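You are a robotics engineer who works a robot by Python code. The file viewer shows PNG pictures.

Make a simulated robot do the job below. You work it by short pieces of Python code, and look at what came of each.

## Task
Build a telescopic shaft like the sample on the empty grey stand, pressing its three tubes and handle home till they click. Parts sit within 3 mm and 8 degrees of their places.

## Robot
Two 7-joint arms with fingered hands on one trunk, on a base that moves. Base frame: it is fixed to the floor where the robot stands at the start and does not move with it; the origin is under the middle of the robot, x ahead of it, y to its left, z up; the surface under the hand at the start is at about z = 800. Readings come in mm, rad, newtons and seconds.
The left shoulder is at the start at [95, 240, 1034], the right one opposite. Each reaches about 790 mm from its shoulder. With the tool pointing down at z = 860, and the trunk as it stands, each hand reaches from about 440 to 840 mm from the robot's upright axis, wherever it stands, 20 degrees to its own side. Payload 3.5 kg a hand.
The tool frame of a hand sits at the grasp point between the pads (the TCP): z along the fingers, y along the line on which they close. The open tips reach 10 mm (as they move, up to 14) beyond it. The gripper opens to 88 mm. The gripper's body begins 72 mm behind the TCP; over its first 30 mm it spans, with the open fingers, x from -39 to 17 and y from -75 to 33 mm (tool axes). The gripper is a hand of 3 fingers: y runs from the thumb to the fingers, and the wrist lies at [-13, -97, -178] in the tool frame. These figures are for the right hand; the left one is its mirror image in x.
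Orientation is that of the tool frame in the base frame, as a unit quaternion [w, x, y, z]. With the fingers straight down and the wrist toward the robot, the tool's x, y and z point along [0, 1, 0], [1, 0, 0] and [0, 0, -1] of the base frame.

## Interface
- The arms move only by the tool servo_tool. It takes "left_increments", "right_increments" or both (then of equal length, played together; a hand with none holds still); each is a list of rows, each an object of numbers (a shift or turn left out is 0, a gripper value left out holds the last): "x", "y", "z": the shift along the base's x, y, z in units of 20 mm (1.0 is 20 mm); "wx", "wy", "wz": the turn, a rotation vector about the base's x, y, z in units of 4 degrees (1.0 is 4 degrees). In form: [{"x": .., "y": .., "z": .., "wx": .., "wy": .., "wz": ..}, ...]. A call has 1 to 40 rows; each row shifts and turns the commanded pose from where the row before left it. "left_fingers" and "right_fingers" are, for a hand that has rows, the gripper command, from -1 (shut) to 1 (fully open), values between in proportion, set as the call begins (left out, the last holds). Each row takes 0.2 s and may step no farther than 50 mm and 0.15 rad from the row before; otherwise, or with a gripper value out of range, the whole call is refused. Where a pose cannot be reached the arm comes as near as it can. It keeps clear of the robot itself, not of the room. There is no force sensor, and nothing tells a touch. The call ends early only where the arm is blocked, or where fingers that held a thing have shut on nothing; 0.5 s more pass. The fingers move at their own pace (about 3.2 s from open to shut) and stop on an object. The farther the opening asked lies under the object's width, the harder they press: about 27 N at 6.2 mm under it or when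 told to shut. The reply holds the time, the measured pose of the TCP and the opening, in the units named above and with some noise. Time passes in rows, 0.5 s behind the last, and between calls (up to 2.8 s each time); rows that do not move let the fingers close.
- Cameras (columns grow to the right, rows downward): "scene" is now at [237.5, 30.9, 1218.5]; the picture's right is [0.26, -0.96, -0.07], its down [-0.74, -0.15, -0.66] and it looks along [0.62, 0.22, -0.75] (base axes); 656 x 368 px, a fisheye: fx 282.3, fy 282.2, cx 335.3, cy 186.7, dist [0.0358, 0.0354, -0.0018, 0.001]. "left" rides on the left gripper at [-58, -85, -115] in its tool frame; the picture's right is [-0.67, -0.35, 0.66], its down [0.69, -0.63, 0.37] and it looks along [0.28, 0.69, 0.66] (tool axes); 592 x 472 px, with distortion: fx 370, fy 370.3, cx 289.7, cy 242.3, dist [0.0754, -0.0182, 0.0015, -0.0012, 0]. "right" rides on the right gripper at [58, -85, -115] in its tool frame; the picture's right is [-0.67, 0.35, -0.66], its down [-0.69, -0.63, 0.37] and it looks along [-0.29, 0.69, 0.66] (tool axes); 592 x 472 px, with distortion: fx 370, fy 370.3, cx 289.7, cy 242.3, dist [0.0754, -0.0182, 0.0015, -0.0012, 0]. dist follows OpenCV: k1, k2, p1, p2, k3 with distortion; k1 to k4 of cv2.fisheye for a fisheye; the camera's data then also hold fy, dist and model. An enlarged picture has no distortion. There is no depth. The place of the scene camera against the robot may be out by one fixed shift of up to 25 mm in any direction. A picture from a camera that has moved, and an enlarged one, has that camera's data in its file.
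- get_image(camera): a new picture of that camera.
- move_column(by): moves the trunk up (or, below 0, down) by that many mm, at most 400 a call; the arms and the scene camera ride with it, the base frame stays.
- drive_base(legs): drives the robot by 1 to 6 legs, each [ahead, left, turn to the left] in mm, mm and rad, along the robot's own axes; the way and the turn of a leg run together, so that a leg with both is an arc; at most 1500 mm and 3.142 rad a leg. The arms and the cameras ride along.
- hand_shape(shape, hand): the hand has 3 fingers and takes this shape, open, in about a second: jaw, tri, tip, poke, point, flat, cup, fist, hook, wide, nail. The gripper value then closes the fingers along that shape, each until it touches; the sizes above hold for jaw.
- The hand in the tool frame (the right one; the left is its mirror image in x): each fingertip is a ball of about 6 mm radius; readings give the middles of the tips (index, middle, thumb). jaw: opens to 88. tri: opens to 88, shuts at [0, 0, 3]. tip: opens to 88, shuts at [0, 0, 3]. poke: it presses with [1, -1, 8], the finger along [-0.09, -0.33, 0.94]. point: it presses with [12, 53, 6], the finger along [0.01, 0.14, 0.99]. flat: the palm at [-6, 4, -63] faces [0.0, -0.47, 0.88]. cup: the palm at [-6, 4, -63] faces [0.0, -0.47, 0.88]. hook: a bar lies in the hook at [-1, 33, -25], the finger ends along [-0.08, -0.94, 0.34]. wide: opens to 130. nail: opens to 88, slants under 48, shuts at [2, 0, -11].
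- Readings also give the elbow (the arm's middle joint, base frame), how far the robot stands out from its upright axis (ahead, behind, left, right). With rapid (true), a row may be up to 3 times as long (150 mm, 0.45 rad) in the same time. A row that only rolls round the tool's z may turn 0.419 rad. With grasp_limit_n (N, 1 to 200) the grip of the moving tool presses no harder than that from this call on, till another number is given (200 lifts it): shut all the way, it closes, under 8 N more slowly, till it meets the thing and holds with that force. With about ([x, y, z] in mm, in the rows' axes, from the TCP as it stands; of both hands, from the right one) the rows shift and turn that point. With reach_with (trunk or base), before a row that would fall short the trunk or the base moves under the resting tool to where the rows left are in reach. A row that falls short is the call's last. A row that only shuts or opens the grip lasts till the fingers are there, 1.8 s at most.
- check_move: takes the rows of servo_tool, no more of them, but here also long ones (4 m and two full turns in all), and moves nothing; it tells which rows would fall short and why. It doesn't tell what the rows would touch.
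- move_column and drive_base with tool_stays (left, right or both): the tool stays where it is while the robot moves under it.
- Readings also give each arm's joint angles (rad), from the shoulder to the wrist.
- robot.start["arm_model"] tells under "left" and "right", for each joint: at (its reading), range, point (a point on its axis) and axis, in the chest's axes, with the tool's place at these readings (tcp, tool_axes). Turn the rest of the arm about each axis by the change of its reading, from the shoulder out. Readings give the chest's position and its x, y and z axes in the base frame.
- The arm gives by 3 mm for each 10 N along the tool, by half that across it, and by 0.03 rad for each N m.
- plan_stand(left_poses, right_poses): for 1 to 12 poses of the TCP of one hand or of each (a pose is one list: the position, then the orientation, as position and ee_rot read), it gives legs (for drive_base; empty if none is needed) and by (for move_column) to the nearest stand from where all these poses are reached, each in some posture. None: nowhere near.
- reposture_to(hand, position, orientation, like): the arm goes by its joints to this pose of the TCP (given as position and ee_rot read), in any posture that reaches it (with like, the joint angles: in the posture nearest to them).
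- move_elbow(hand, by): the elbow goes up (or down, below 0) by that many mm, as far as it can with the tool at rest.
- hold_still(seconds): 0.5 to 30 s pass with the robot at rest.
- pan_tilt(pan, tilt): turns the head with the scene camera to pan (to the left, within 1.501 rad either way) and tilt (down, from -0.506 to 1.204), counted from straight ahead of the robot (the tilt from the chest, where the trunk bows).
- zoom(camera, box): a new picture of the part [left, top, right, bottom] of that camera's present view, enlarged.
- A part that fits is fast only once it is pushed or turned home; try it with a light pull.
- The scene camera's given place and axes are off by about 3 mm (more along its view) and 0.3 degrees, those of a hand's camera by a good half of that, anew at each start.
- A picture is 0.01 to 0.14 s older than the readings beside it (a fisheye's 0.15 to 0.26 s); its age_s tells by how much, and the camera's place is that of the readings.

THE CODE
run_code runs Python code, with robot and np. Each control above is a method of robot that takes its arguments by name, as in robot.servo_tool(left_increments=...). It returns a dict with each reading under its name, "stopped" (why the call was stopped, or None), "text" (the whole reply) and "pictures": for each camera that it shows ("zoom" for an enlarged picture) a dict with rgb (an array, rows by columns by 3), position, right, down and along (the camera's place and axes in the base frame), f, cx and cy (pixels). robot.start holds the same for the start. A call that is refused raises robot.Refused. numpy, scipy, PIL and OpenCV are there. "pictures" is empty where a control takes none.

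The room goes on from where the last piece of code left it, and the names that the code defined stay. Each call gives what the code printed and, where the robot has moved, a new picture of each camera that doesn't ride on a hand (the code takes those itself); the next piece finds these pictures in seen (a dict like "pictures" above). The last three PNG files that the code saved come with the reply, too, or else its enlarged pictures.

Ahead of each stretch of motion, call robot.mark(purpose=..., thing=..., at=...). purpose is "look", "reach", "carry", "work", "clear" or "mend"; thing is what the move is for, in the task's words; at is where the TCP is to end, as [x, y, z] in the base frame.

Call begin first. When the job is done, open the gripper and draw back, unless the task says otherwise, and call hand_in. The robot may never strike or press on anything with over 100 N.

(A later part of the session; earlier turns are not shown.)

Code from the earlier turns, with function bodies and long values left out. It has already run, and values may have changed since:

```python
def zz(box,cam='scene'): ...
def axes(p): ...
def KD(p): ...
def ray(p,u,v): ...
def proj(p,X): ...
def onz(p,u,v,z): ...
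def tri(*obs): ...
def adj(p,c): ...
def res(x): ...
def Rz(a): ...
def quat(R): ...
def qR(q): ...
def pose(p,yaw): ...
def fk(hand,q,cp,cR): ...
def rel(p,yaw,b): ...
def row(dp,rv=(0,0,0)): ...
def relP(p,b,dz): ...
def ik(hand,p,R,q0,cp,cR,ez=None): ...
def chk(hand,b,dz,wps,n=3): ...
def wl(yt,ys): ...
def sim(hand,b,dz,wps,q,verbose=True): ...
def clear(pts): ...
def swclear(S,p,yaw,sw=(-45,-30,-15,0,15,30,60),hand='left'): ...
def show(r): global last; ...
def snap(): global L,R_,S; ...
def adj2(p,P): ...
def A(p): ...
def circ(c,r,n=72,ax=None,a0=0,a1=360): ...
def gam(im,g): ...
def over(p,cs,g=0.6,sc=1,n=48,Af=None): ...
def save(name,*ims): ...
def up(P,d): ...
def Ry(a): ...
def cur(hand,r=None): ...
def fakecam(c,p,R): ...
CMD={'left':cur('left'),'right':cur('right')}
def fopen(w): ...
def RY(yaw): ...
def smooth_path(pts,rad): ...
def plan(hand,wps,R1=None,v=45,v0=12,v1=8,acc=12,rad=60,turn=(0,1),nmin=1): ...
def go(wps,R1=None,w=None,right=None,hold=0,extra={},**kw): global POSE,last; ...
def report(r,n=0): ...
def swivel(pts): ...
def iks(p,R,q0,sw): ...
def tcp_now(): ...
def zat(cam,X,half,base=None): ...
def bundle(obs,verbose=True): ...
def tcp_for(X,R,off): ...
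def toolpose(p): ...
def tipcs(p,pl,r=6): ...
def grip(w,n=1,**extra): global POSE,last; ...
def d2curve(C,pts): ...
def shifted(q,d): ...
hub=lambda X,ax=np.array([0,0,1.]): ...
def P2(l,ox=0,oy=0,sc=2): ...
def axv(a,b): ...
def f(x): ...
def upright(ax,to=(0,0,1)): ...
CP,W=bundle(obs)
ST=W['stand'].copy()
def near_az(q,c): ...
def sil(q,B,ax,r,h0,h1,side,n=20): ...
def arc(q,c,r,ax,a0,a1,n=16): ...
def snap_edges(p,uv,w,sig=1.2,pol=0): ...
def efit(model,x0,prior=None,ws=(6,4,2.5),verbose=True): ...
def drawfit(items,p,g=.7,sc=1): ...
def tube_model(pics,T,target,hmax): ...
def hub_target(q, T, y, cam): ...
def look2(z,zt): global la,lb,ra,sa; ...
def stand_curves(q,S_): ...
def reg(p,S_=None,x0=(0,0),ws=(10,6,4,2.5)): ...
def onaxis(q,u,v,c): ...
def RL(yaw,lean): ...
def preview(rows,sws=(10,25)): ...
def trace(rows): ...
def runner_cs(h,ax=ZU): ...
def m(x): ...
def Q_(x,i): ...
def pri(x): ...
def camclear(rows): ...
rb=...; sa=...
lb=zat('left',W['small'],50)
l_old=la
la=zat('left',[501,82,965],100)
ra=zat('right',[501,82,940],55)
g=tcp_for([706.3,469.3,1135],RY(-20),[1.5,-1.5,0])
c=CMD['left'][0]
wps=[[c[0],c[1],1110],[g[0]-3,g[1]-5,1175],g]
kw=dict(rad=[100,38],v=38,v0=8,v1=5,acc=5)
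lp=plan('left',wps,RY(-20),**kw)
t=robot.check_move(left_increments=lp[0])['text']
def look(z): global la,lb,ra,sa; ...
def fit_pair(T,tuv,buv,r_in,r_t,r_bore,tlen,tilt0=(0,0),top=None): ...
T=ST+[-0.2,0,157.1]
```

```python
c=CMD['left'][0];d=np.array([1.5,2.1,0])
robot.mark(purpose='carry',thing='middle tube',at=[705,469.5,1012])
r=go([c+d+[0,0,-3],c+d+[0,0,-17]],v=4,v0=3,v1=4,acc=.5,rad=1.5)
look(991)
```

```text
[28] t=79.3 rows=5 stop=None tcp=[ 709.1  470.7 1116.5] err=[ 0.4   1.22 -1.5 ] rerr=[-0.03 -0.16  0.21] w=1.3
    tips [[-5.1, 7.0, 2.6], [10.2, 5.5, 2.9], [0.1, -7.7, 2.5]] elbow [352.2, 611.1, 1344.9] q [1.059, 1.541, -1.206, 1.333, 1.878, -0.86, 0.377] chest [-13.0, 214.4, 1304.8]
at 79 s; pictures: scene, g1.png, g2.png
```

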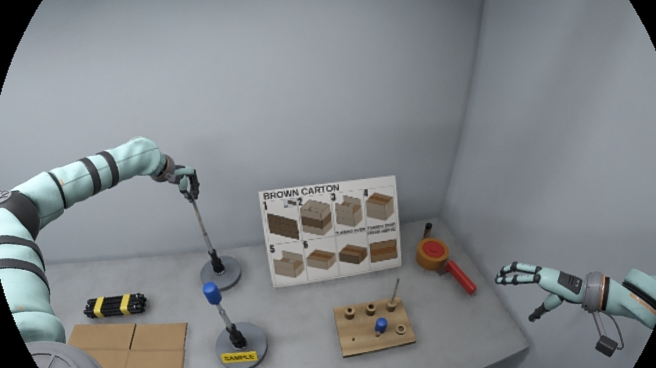

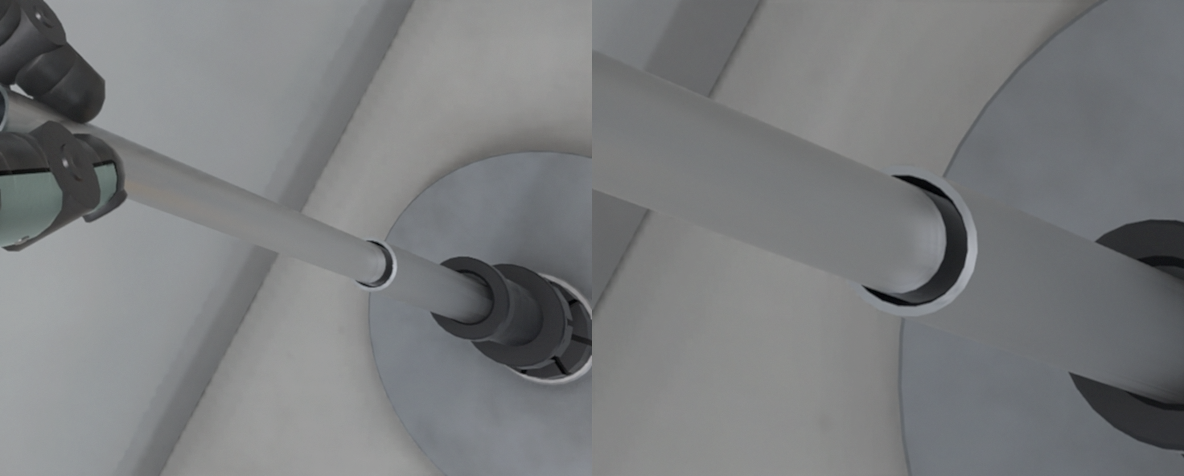

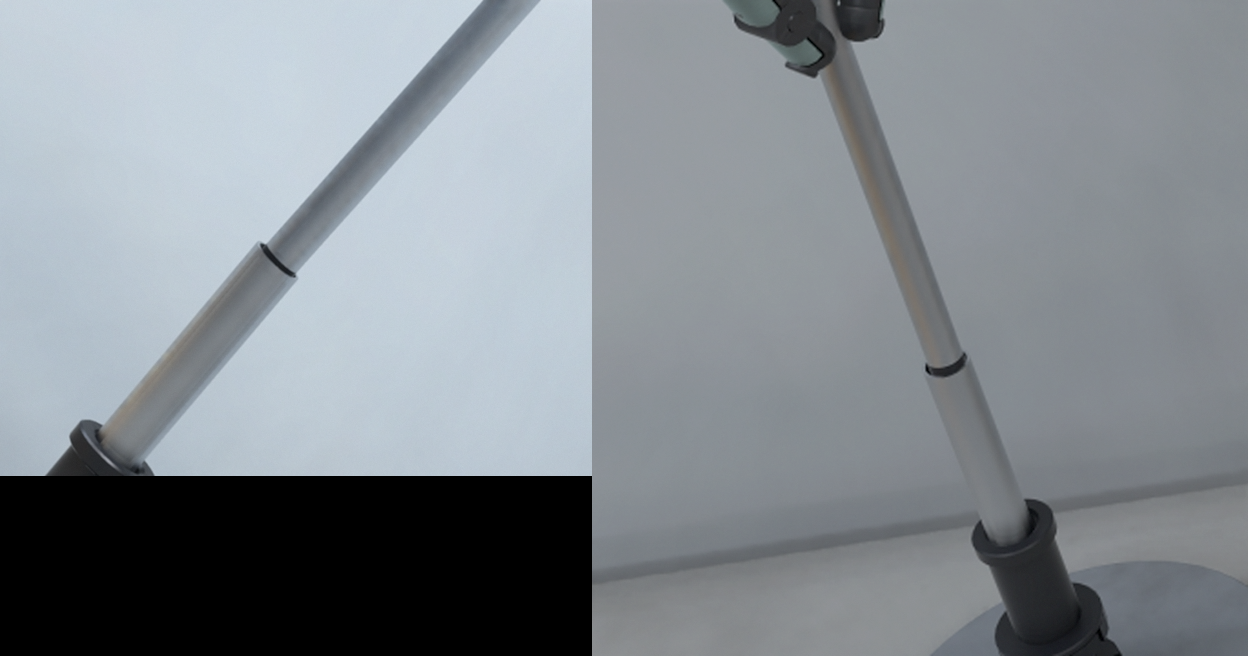

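```python
c=CMD['left'][0];d=np.array([-3.6,-0.4,0]);Rn=Ry(-1.6)@CMD['left'][1]
robot.mark(purpose='carry',thing='middle tube',at=[float(v) for v in c+d+[0,0,-105]])
r=go([c+d+[0,0,-26],c+d+[0,0,-105]],Rn,v=13,v0=6,v1=3,acc=2,rad=3,turn=(0,0.25))
def look3(zt):
    global la,lb,ra,sa,rb,sb
    la=zat('left',[706,470,zt-25],100);ra=zat('right',[706,470,zt-15],42);sa=zat('scene',[706,470,zt-15],24)
    rb=zat('right',[706,470,860],50);sb=zat('scene',[706,470,860],28)
    save('g1.png',gam(la['rgb'],.7),gam(ra['rgb'],.9));save('g2.png',gam(sa['rgb'],.8),gam(rb['rgb'],.8))
look3(1027)
```

```text
[29] t=81.8 rows=11 stop=None tcp=[ 705.3  468.9 1013.1] err=[ 0.2  -0.18  0.1 ] rerr=[-0.28  0.    0.05] w=2.6
    tips [[-5.1, 7.0, 2.6], [9.2, 6.3, 3.7], [0.9, -8.8, 1.3]] elbow [360.6, 605.2, 1302.7] q [0.918, 1.426, -1.292, 1.281, 1.714, -0.559, 0.353] chest [-13.0, 214.3, 1305.2]
at 82 s; pictures: scene, g1.png, g2.png
```

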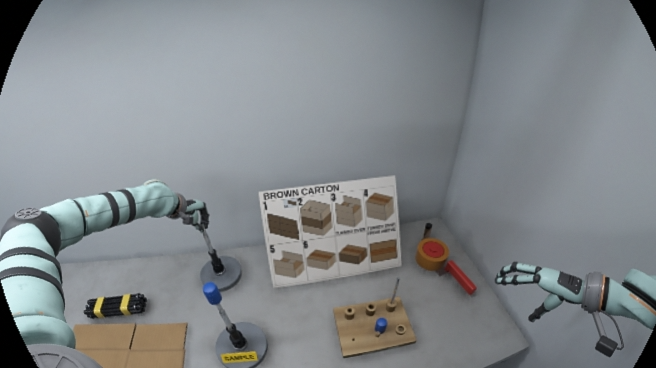

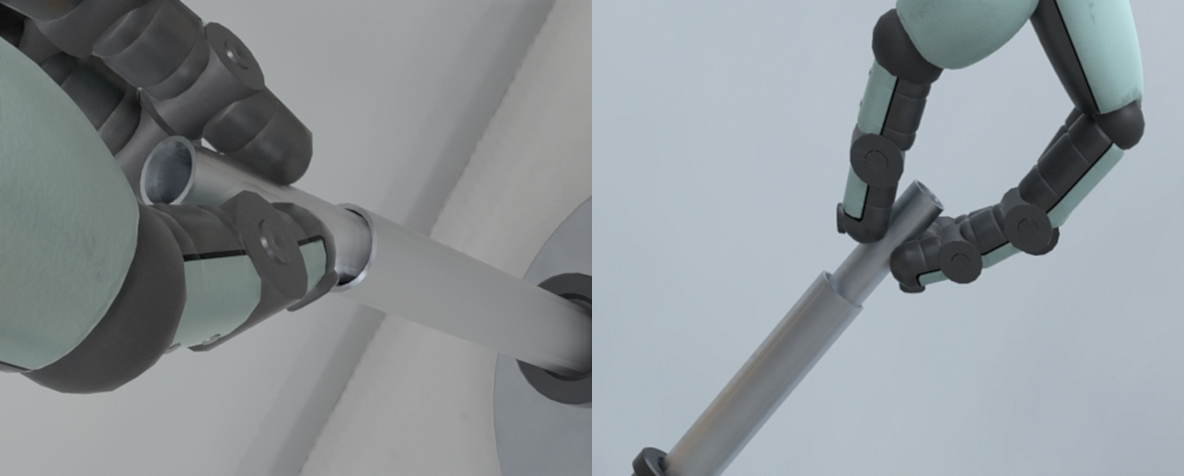

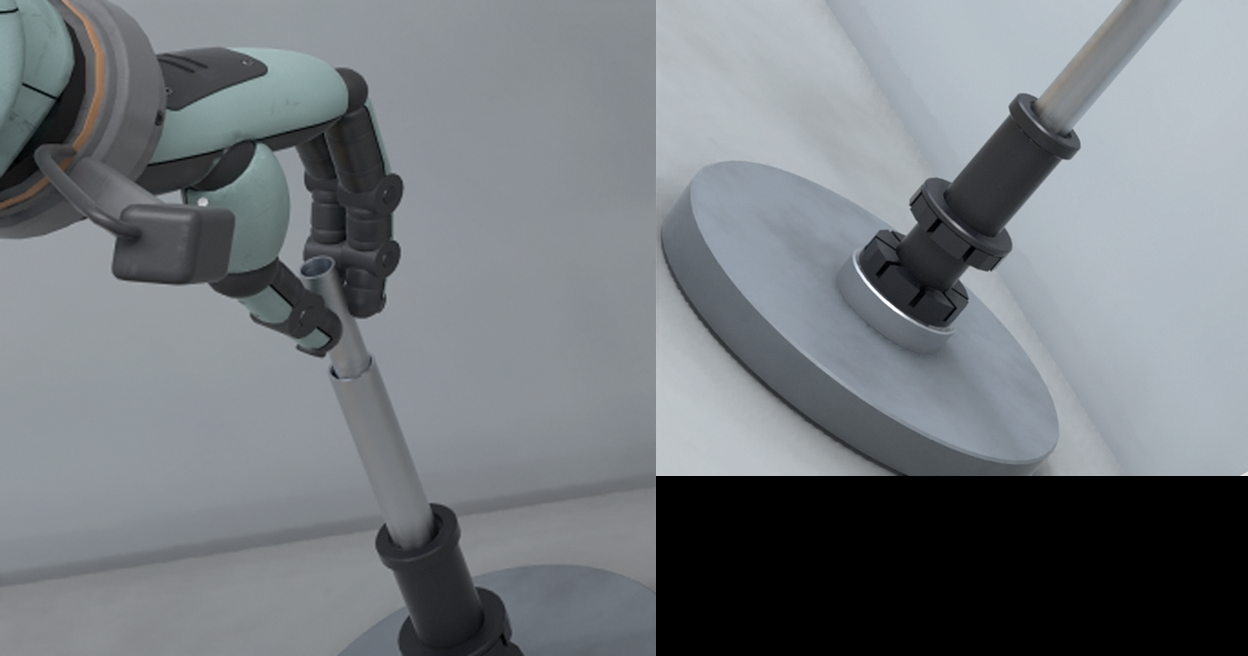

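```python
def gap(p,a,b): return (onaxis(A(p),*a,ST)-onaxis(A(p),*b,ST))
print(gap(ra,(337,195),(251,289)),gap(sa,(317,268),(351,367)))
c=CMD['left'][0];g=c+[0,0,-8]
robot.mark(purpose='work',thing='middle tube',at=[float(v) for v in g])
r=go([g],v=2,v0=1.2,v1=1.5,acc=.3,w=0,extra={'grasp_limit_n':14})
look3(1027)
```

```text
[ 0.96 -0.81 36.44] [ 0.41 -0.87 40.31]
[30] t=83.1 rows=5 stop=None tcp=[ 705.6  468.1 1008.6] err=[ 0.5  -0.98  3.6 ] rerr=[-0.22 -0.09  0.05] w=2.0
    tips [[-5.2, 6.4, 3.4], [11.1, 4.7, 2.9], [-1.9, -5.4, 1.6]] elbow [364.7, 602.6, 1303.6] q [0.909, 1.414, -1.292, 1.265, 1.707, -0.546, 0.347] chest [-14.7, 213.3, 1305.2]
at 83 s; pictures: scene, g1.png, g2.png
```

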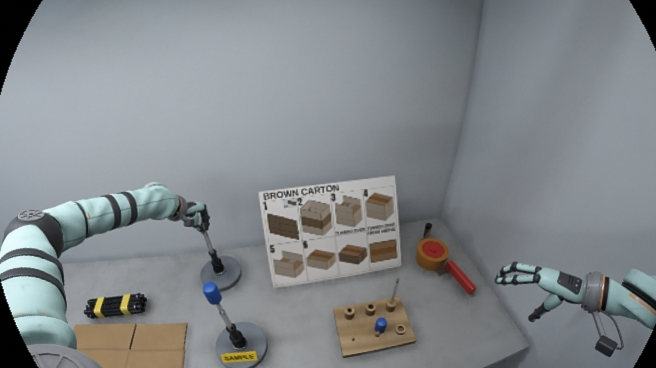

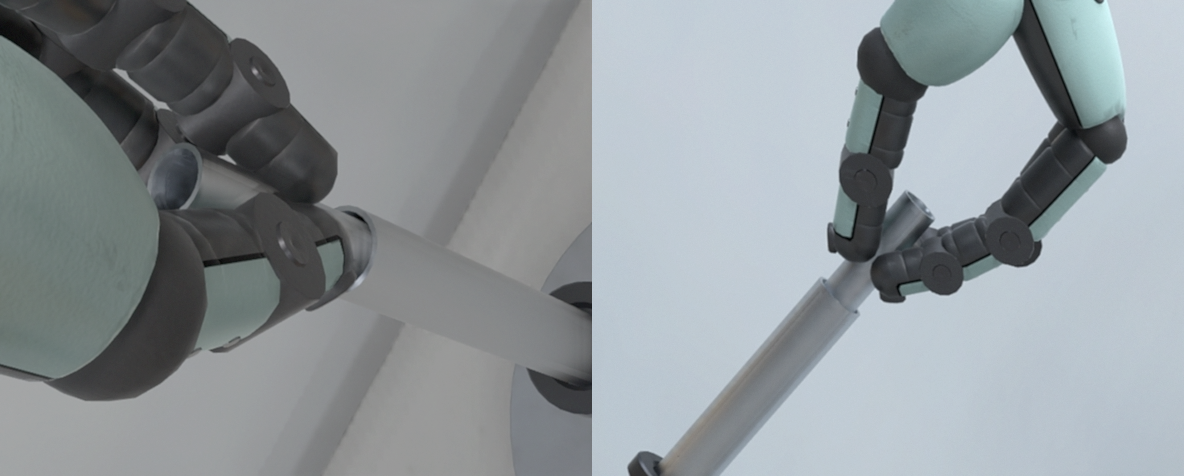

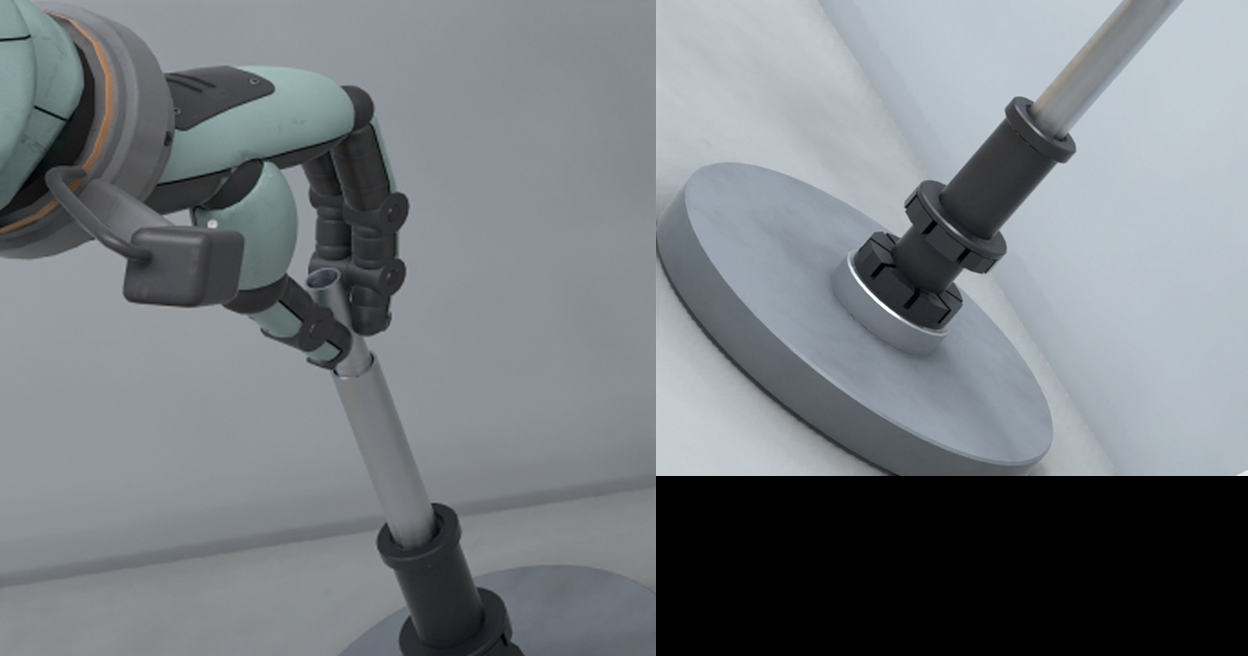

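```python
print(gap(ra,(327,206),(248,295)),gap(sa,(322,278),(353,366)))
rb_old=rb
c=CMD['left'][0];g=c+[0,0,9]
robot.mark(purpose='work',thing='middle tube',at=[float(v) for v in g])
r=go([g],v=3,v0=3,v1=3,acc=1)
look3(1030)
```

```text
[ 0.53 -0.45 34.17] [ 0.28 -0.58 36.09]
[31] t=84.0 rows=3 stop=None tcp=[ 704.7  468.6 1013.3] err=[-0.4  -0.48 -0.7 ] rerr=[-0.28  0.    0.21] w=1.7
    tips [[-5.2, 6.4, 3.4], [11.1, 4.7, 2.9], [-1.9, -5.4, 1.6]] elbow [361.3, 608.6, 1305.9] q [0.915, 1.429, -1.288, 1.285, 1.709, -0.559, 0.356] chest [-13.3, 213.1, 1305.2]
at 84 s; pictures: scene, g1.png, g2.png
```

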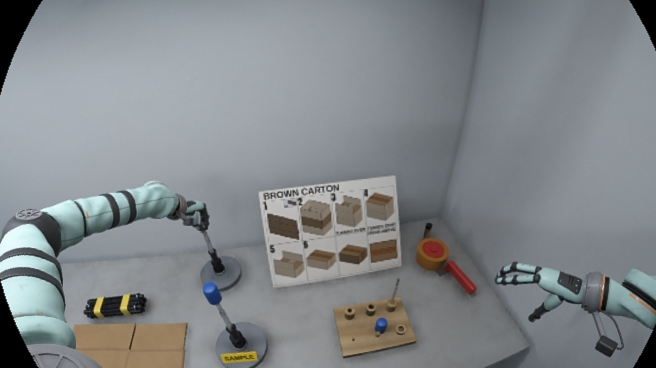

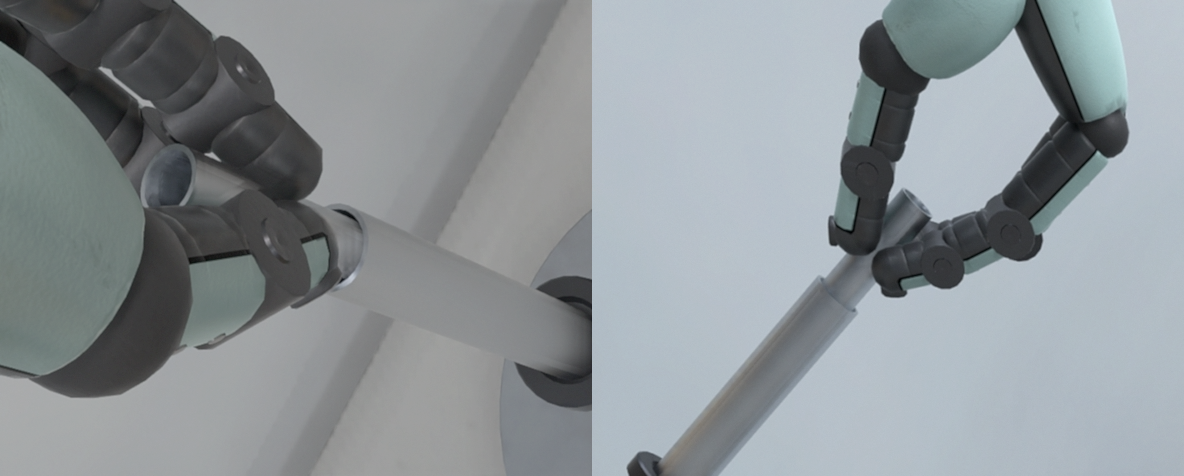

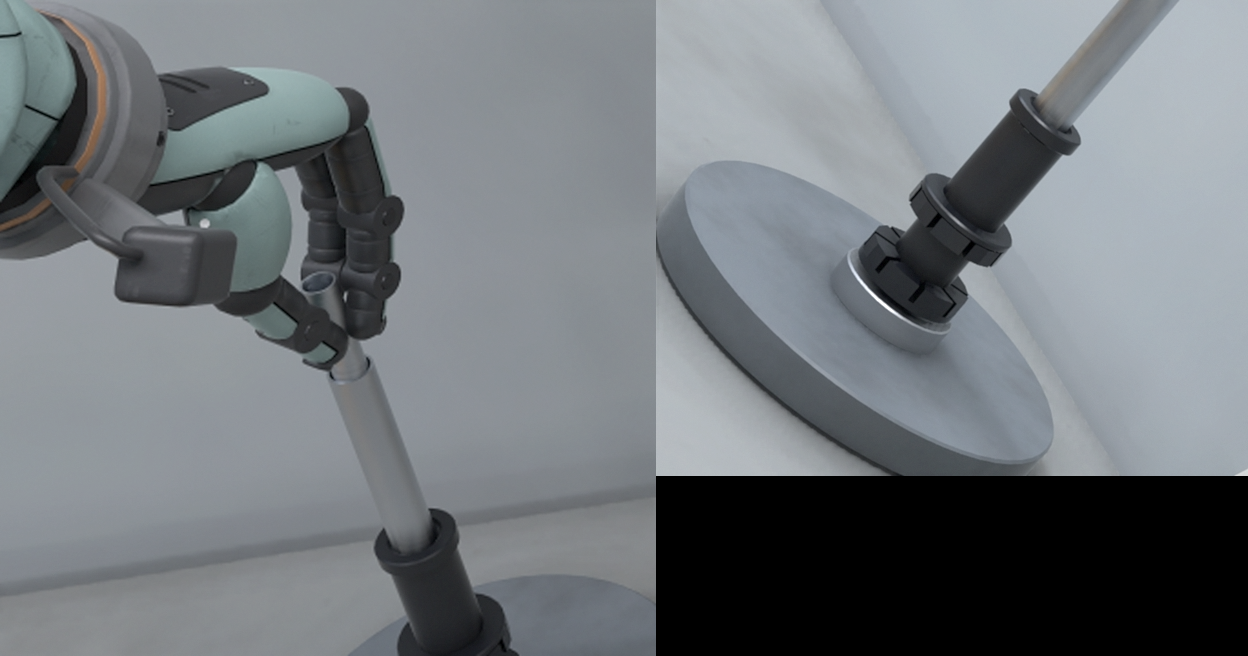

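```python
c=CMD['left'][0];g=c+[0,0,-3.8]
robot.mark(purpose='work',thing='middle tube',at=[float(v) for v in g])
r=go([g],v=3,v0=3,v1=3,acc=1)
robot.mark(purpose='clear',thing='middle tube',at=[705,469,1080])
r=grip(26,grasp_limit_n=6)
RT=RL(-48,-42)
g=tcp_for([499.3,-35.6,954],RT,[2,0,3]);c=CMD['left'][0]
wps=[[c[0],c[1],1125],[g[0]+5,g[1]+25,1050],[g[0],g[1],1000],g]
kw=dict(rad=[70,60,15],turn=(0.12,0.8),v=42,v0=8,v1=5,acc=7)
lp=plan('left',wps,RT,**kw);t=robot.check_move(left_increments=lp[0])['text'];print(len(lp[0]),t)
preview(lp[0],(10,));cc=camclear(lp[0]);print(cc)
if t.startswith('every') and cc>85:
    robot.mark(purpose='reach',thing='thin tube',at=[float(v) for v in g])
    r=go(wps,RT,hold=1,**kw);snap()
    la=zat('left',[499,-35,945],100);lb=zat('left',[500,-36,880],100);ra=zat('right',[499,-35,935],60);sa=zat('scene',[499,-35,930],28)
    save('g1.png',gam(la['rgb'],.7),gam(lb['rgb'],.7));save('g2.png',gam(ra['rgb'],.7),gam(sa['rgb'],.7))
```

```text
[32] t=84.6 rows=2 stop=None tcp=[ 705.3  468.6 1010.5] err=[ 0.2  -0.48  0.3 ] rerr=[-0.28  0.    0.21] w=1.7
    tips [[-5.2, 6.4, 3.4], [11.1, 4.7, 2.9], [-1.9, -5.4, 1.6]] elbow [364.3, 603.7, 1302.3] q [0.911, 1.422, -1.288, 1.276, 1.709, -0.553, 0.353] chest [-13.2, 213.0, 1305.2]
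[33] t=86.0 rows=1 stop=None tcp=[ 705.   468.4 1010. ] err=[-0.1  -0.68 -0.2 ] rerr=[-0.28  0.    0.21] w=27.6
    tips [[-5.7, 18.9, 3.0], [8.6, 19.2, 3.5], [-0.3, -19.1, 1.6]] elbow [363.8, 603.7, 1301.1] q [0.909, 1.421, -1.288, 1.276, 1.709, -0.555, 0.353] chest [-13.4, 213.0, 1305.2]
22 every row is in reach
left fingertips at the last pose, as now bent (base frame): [[508.0, -53.0, 949.0], [515.0, -46.0, 958.0], [485.0, -23.0, 953.0]]
10 [226, 236, 250, 265, 262, 241, 220, 206, 198, 196, 197, 200, 204, 210, 216, 223, 235, 240, 241, 238, 237, 236] [ 1.35  0.05 -1.69  1.02  0.97 -1.57  1.44] 0.0 [ 354.  218. 1223.]
161
[34] t=91.4 rows=23 stop=None tcp=[496.3 -38.  954.2] err=[-0.4  -0.06 -0.69] rerr=[-0.27 -0.18  0.07] w=27.6
    tips [[-5.7, 18.9, 3.0], [8.6, 19.2, 3.5], [-0.3, -19.1, 1.6]] elbow [354.6, 226.1, 1206.7] q [1.29, 0.066, -1.59, 1.042, 0.899, -1.627, 1.412] chest [-15.0, 210.4, 1304.8]
at 91 s; pictures: scene, h.png, g1.png, g2.png
```

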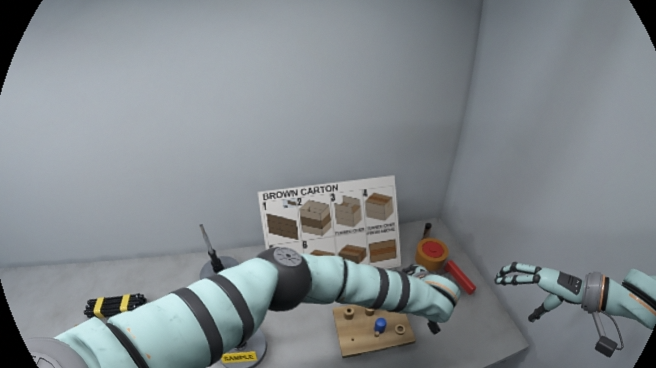

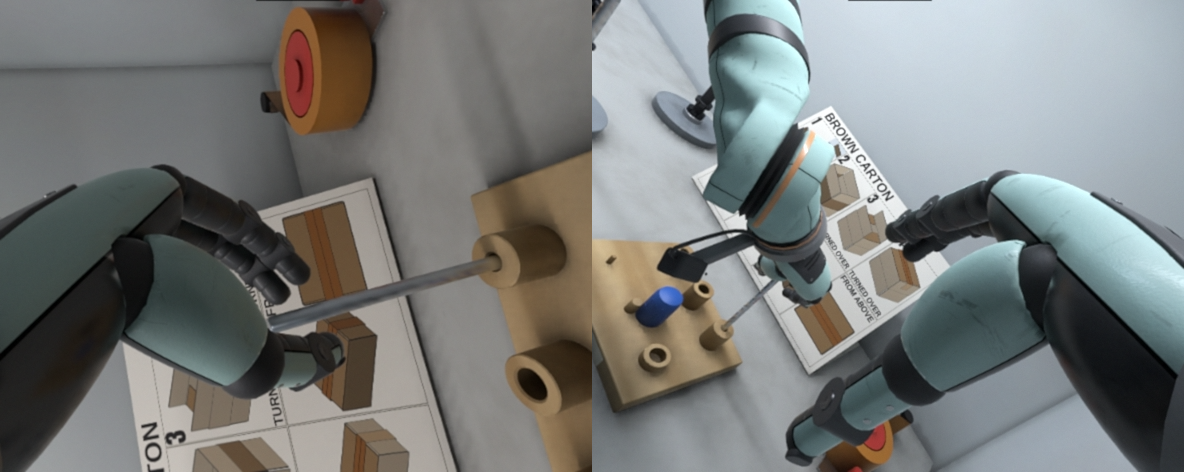

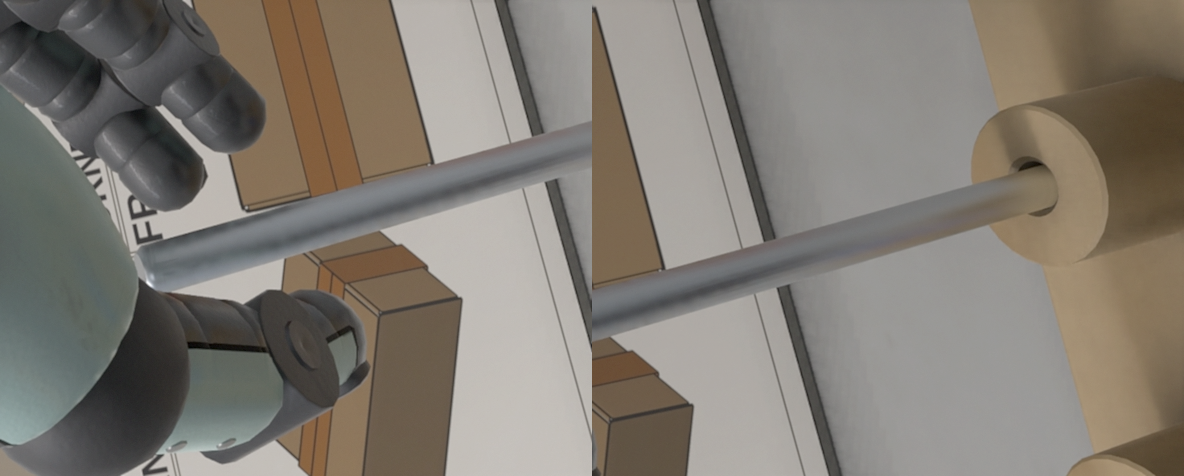

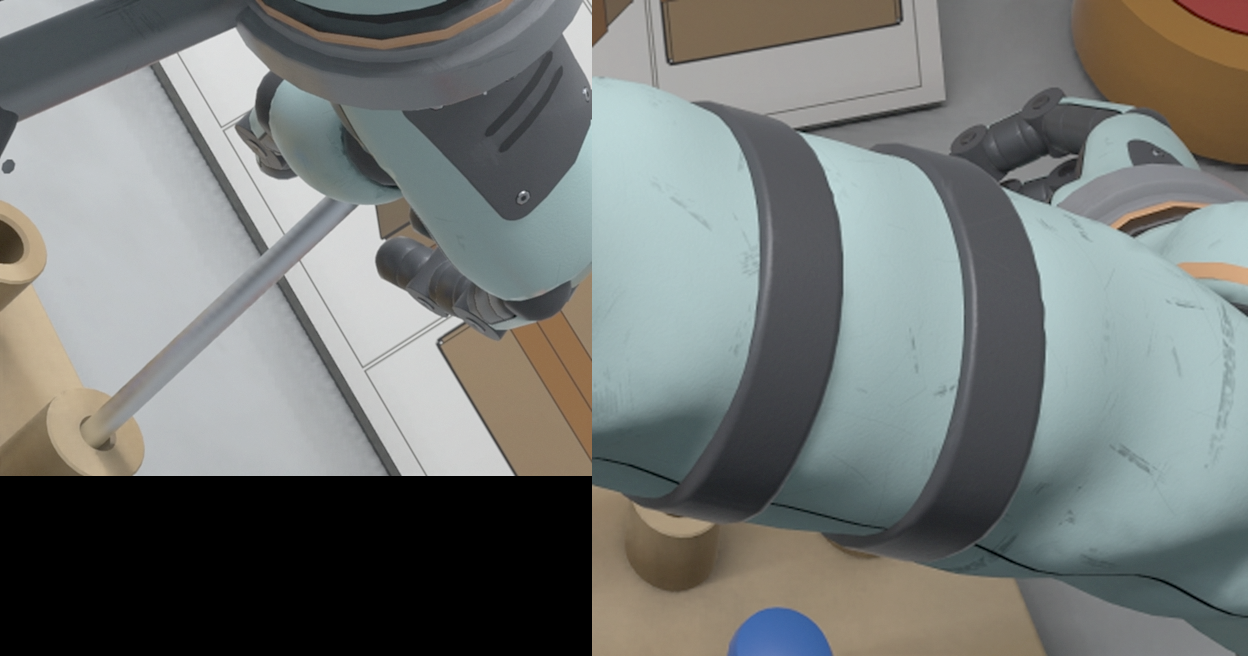

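```python
t,R=toolpose(la);print(t,cur('left')[0])
top=W['small'];axr=axv(-0.022,0.010)
pics=[la,lb,ra];Aq=[A(p) for p in pics]
def m(x): 
    ax=axv(x[2]/100,x[3]/100);B=np.r_[x[:2],954]
    return [(p,proj(q,sil(q,B,ax,3.5,h0,h1,sd))) for p,q,(h0,h1) in zip(pics,Aq,((-60,8),(-98,-40),(-98,-10))) for sd in(1,-1)]
x=efit(m,[499.3,-35.6,-2.2,1],ws=(14,10,6,3),prior=lambda x:(x-[499.3,-35.6,-2.2,1])*[3,3,2,2]);print(x)
print('tool',R.T@(np.r_[x[:2],954]-t),'nominal',R.T@(np.array([499.3,-35.6,954])-t),'holder',onz(A(lb),1035-592,186,850.5),W['hsmall'],tri((A(lb),1035-592,186),(A(ra),98,434)))
it=m(x);save('g1.png',over(la,tipcs(la,la)+[(top,2.7)]),drawfit(it,la));save('g2.png',drawfit(it,lb),over(ra,tipcs(ra,la)))
```

```text
[495.75 -38.41 951.65] [496.3 -38.  954.2]
n 120 median res 0.26 [20, 19, 20, 20, 18, 19]
[498.58 -36.4   -2.17   1.57]
tool [4.13 0.42 0.56] nominal [4.93 0.31 1.28] holder [499.59 -38.58 850.5 ] [502.16 -36.9  850.74] (array([501.25, -38.51, 850.92]), [1.47, 1.47])
at 91 s; pictures: g1.png, g2.png
```

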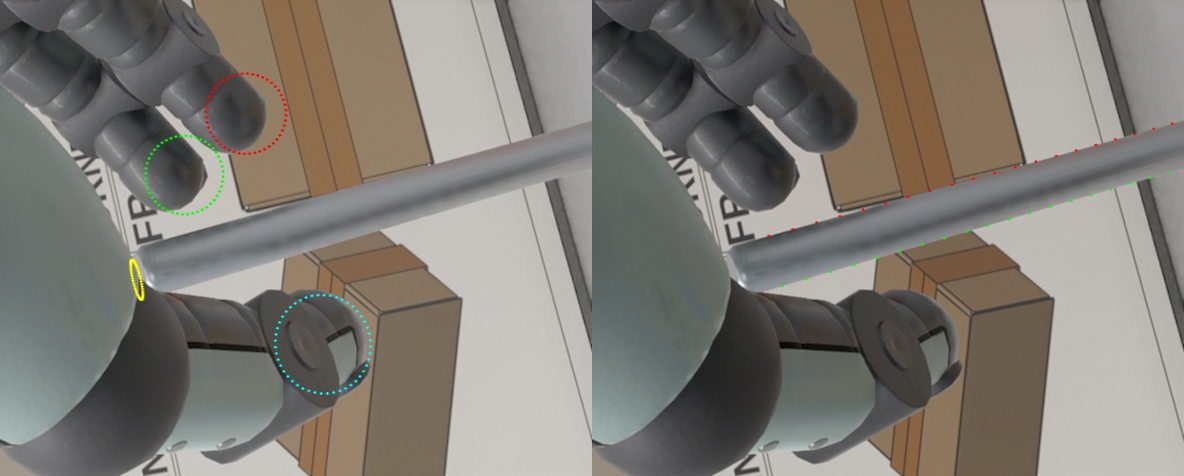

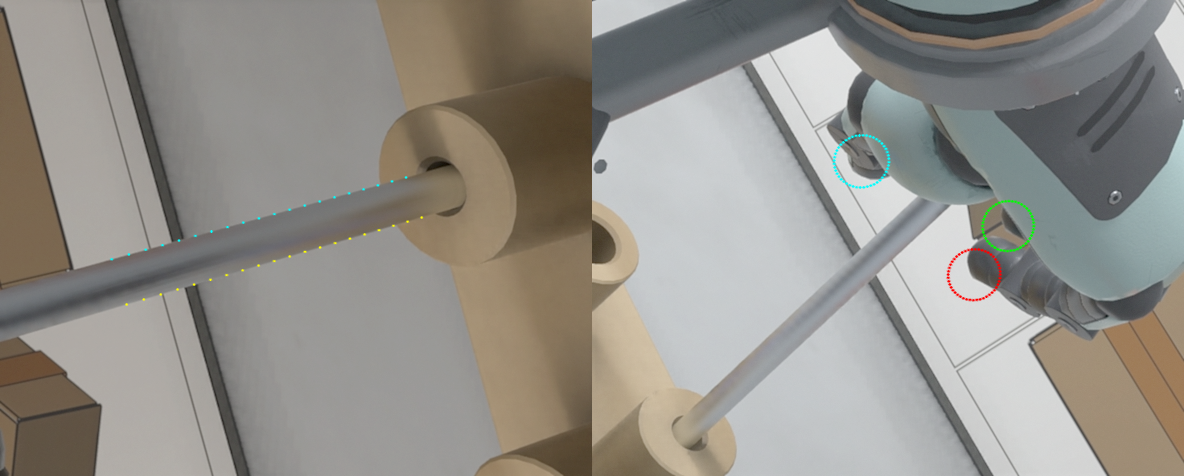

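```python
c=CMD['left'][0];g=c+[1.2,1.1,0]
robot.mark(purpose='reach',thing='thin tube',at=[float(v) for v in g])
r=go([g],w=0.4,hold=5,extra={'grasp_limit_n':6})
la=zat('left',[499,-35,945],100);ra=zat('right',[499,-35,935],60)
save('g1.png',gam(la['rgb'],.7),gam(ra['rgb'],.7))
```

```text
[35] t=93.1 rows=6 stop=None tcp=[497.5 -38.6 953.7] err=[-0.4  -1.76 -1.19] rerr=[-0.27 -0.18  0.07] w=1.7
    tips [[-4.9, 6.3, 2.2], [9.3, 2.3, 4.2], [0.0, -9.2, 1.4]] elbow [357.3, 227.8, 1212.7] q [1.292, 0.07, -1.588, 1.045, 0.899, -1.627, 1.412] chest [-14.9, 210.5, 1304.8]
at 93 s; pictures: scene, g1.png
```

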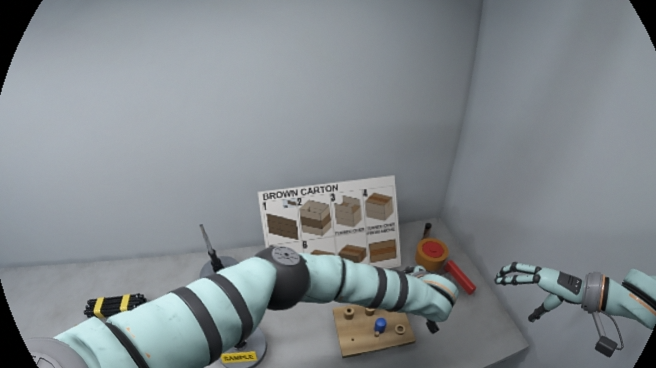

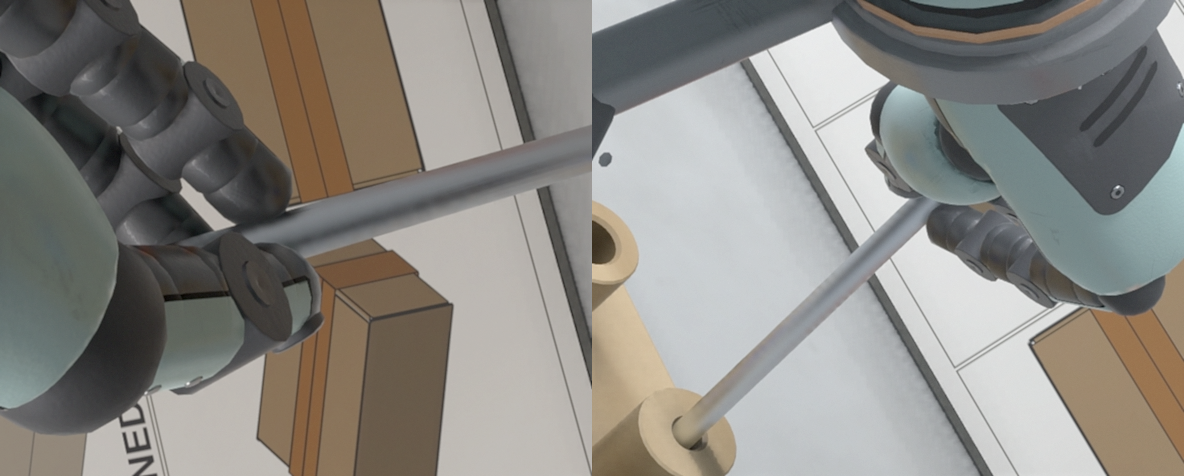

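```python
c=CMD['left'][0];l_old=la
robot.mark(purpose='carry',thing='thin tube',at=[704,467,1048])
r=go([c+[0,0,20]],v=8,v0=6,v1=7,acc=2)
la=zat('left',[499,-35,965],100);lb=zat('left',[500,-36,900],100);ra=zat('right',[499,-35,935],60);sa=zat('scene',[499,-35,970],24)
save('g1.png',gam(la['rgb'],.7),gam(lb['rgb'],.7));save('g2.png',gam(ra['rgb'],.7),gam(sa['rgb'],.7));print(la['cx'],la['cy'],l_old['cx'],l_old['cy'])
```

```text
[36] t=94.2 rows=3 stop=None tcp=[496.9 -37.6 973. ] err=[-1.   -0.76 -1.89] rerr=[-0.25 -0.06  0.22] w=1.6
    tips [[-5.7, 5.9, 2.8], [8.5, 3.3, 3.5], [0.0, -9.2, 1.4]] elbow [363.4, 228.8, 1222.4] q [1.33, 0.101, -1.581, 1.107, 0.951, -1.67, 1.426] chest [-14.4, 211.1, 1306.0]
192.1 30.6 192.1 33.5
at 94 s; pictures: scene, g1.png, g2.png
```

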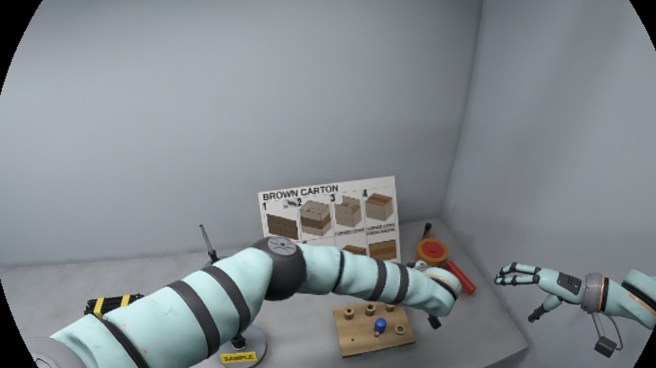

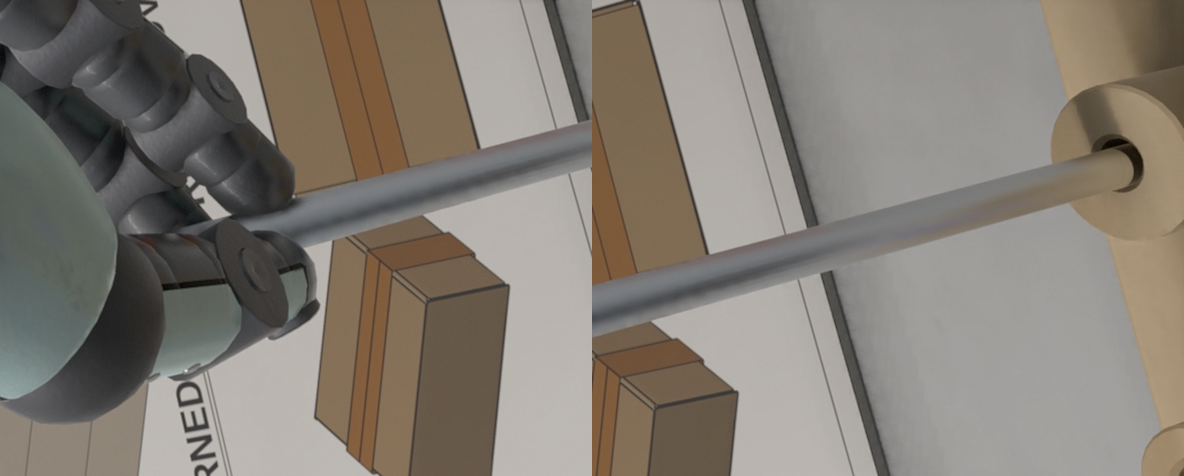

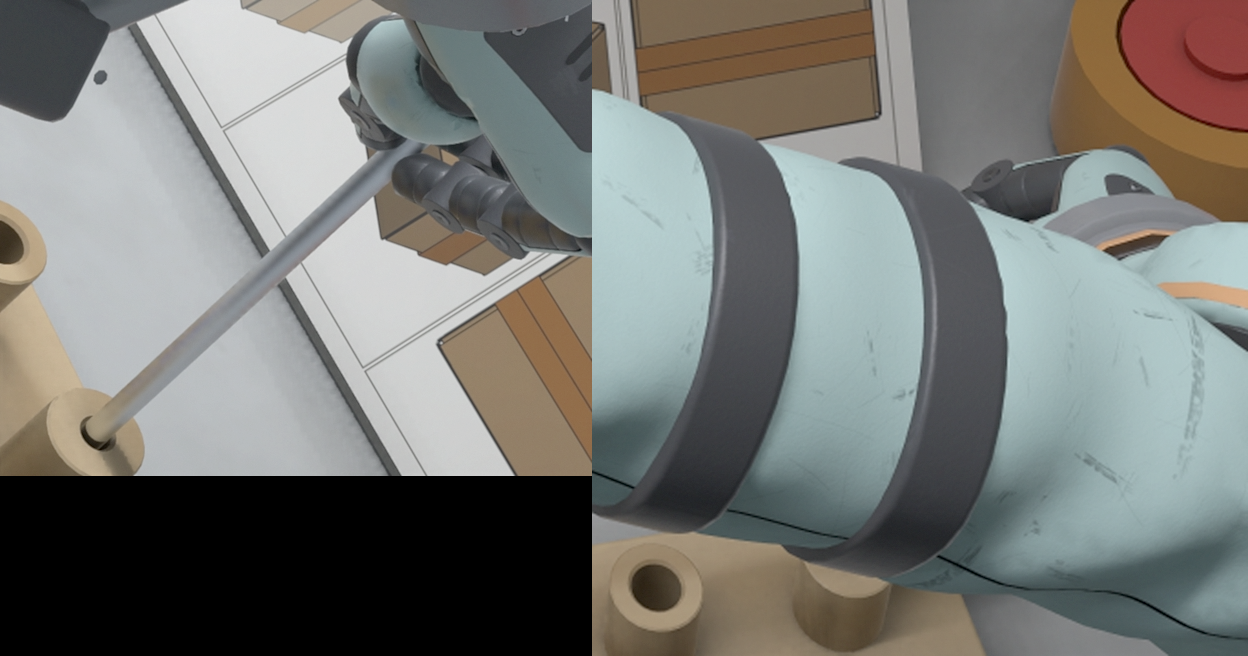

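```python
g=np.array([701.2,469.5,1170]);c=CMD['left'][0]
wps=[[c[0],c[1],1060],[g[0]-3,g[1]-6,1212],g]
kw=dict(rad=[55,38],v=36,v0=8,v1=5,acc=5)
lp=plan('left',wps,RT,**kw);t=robot.check_move(left_increments=lp[0]+[row([0,0,-45])]*3)['text'];print(len(lp[0]),t)
preview(lp[0]+[row([0,0,-45])]*3,(10,));cc=camclear(lp[0]+[row([0,0,-45])]*3);print(cc)
def look(z):
    global la,lb,ra,sa
    la=zat('left',[706,470,z+55],125);lb=zat('left',[706,470,z+8],45);ra=zat('right',[706,470,z+10],42);sa=zat('scene',[706,470,z+20],24)
    save('g1.png',gam(la['rgb'],.8),gam(lb['rgb'],.8));save('g2.png',gam(ra['rgb'],1),gam(sa['rgb'],.8))
if t.startswith('every') and cc>85:
    r=go(wps,RT,hold=2,**kw);snap();look(1026)
```

```text
24 every row is in reach
left fingertips at the last pose, as now bent (base frame): [[703.0, 464.0, 1028.0], [709.0, 473.0, 1038.0], [696.0, 477.0, 1033.0]]
10 [239, 242, 246, 248, 245, 237, 231, 228, 226, 224, 224, 224, 225, 227, 230, 236, 244, 256, 268, 280, 283, 276, 268, 263, 226, 192, 163] [ 0.57  1.41 -0.86  1.6   0.72 -0.73  0.44] 0.0 [ 336.  628. 1271.]
116
[37] t=100.4 rows=26 stop=None tcp=[ 700.4  469.9 1169.5] err=[-0.8  0.4 -0.5] rerr=[-0.25 -0.06  0.22] w=0.0
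    tips [[-4.8, 6.6, 2.4], [8.4, 2.1, 3.7], [-0.4, -7.4, 2.1]] elbow [322.9, 629.4, 1380.8] q [1.204, 1.695, -1.375, 1.747, 1.101, -0.766, 0.36] chest [-14.7, 214.5, 1305.2]
at 100 s; pictures: scene, h.png, g1.png, g2.png
```

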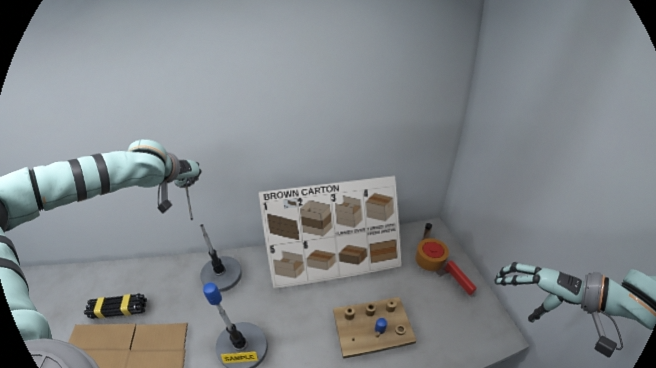

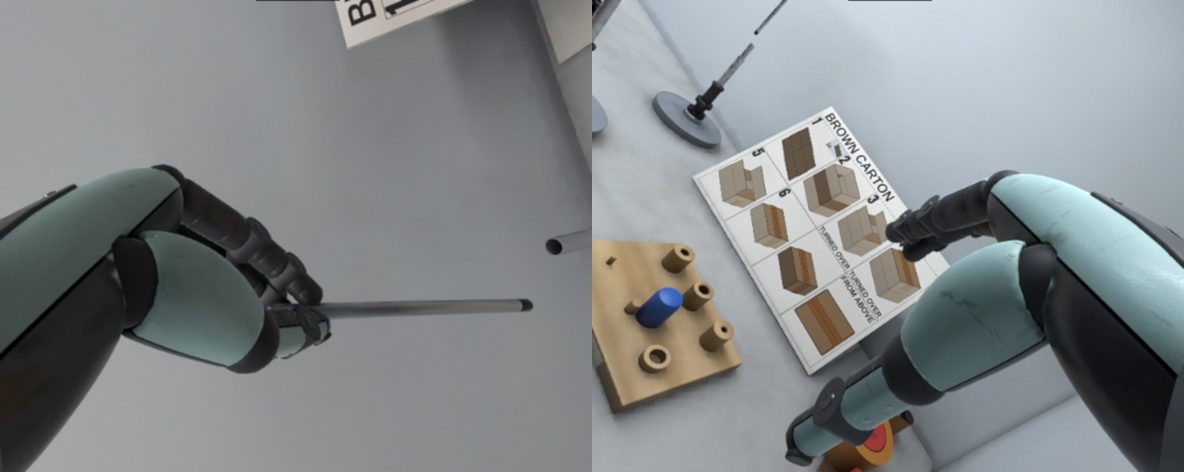

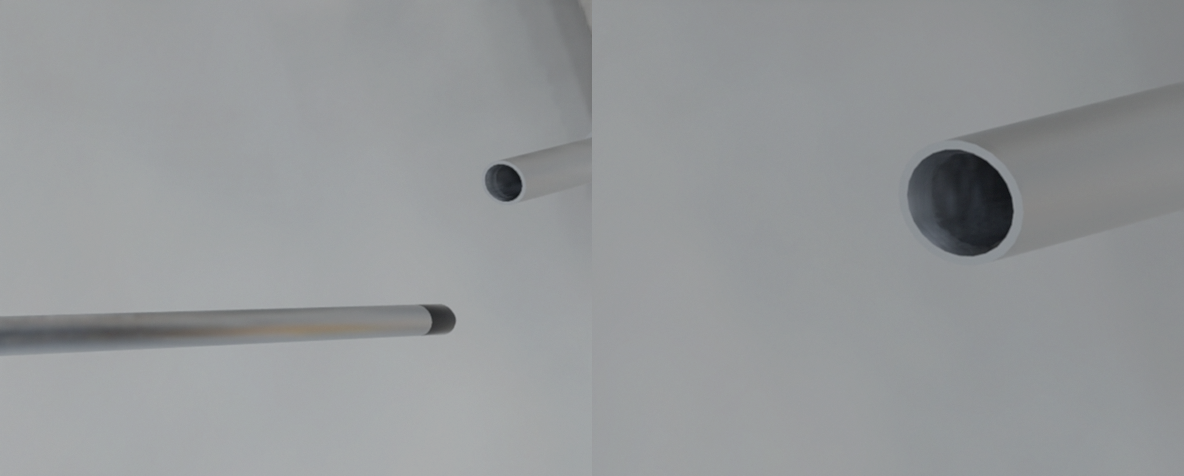

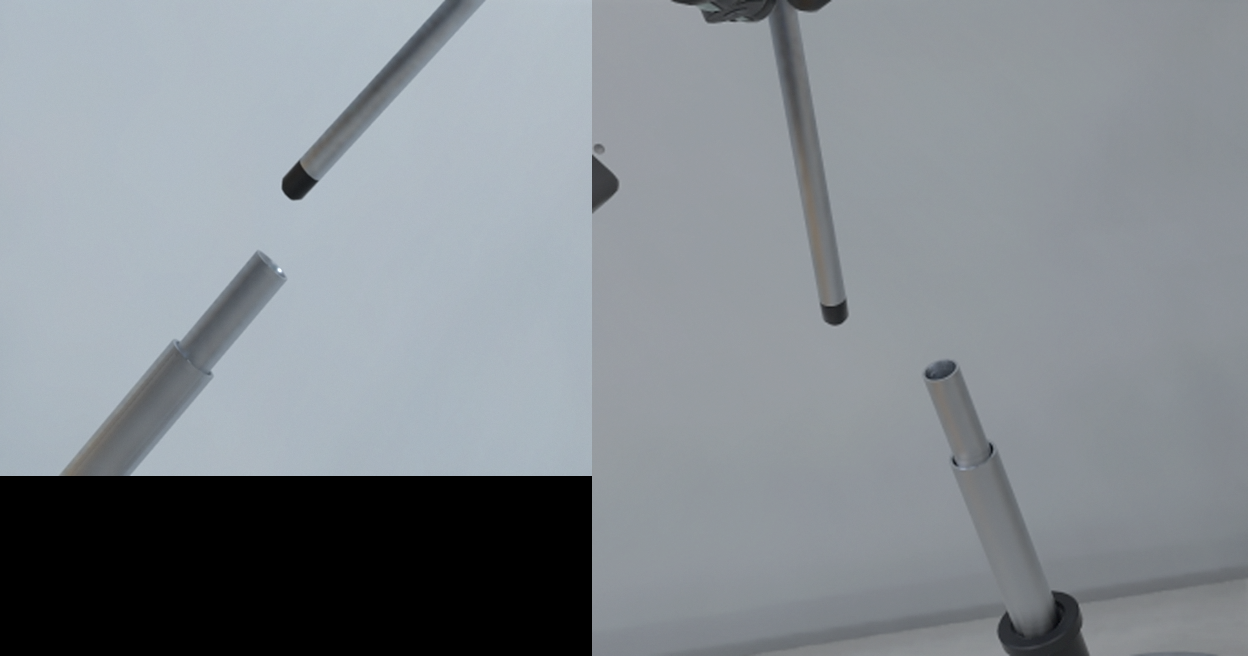

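```python
T=ST+[-0.2,0,191.8]
pics=[la,ra,sa];Aq=[A(p) for p in pics]
tuv=[(503.5,182),(272,265),(941-592,369)];buv=[(417,320),(309,171),(833-592,301)]
sh=[(np.array(uv)-proj(q,T)[0]) for q,uv in zip(Aq,tuv)];print(sh)
Qs=[shifted(q,s_) for q,s_ in zip(Aq,sh)]
B,e=tri(*[(q,*uv) for q,uv in zip(Qs,buv)]);print(B-T,e)
B2,e=tri(*[(q,*uv) for q,uv in list(zip(Qs,buv))[:2]]);print(B2-T,e,proj(Qs[2],B2))
lc=zat('left',cur('left')[0],50);sb=zat('scene',cur('left')[0],22)
t,R=toolpose(la);G=t+R@[2,0,1.5];ax=(G-B)/np.linalg.norm(G-B);print(ax,np.degrees(np.arccos(ax[2])),np.linalg.norm(G-B),R.T@ax)
save('g1.png',gam(lc['rgb'],.6),gam(sb['rgb'],.6))
l2=zat('left',[706,470,1026+55],125);print(np.abs(l2['rgb'].astype(float)-la['rgb']).max(),la['age_s'],ra['age_s'],sa['age_s'],l2['age_s']);save('g2.png',l2['rgb'],la['rgb'])
```

```text
[array([-1.65, -5.08]), array([-2.51,  1.93]), array([-9.35, -4.41])]
[11.96 27.14 21.04] [0.66, 0.34, 0.97]
[12.01 26.54 21.22] [0.1, 0.1] [[245.94 298.44]]
[-0.12 -0.21  0.97] 14.169616927237048 124.45043930520508 [ 0.48  0.08 -0.88]
24.0 0.022 0.043 0.198 0.022
at 100 s; pictures: g1.png, g2.png
```

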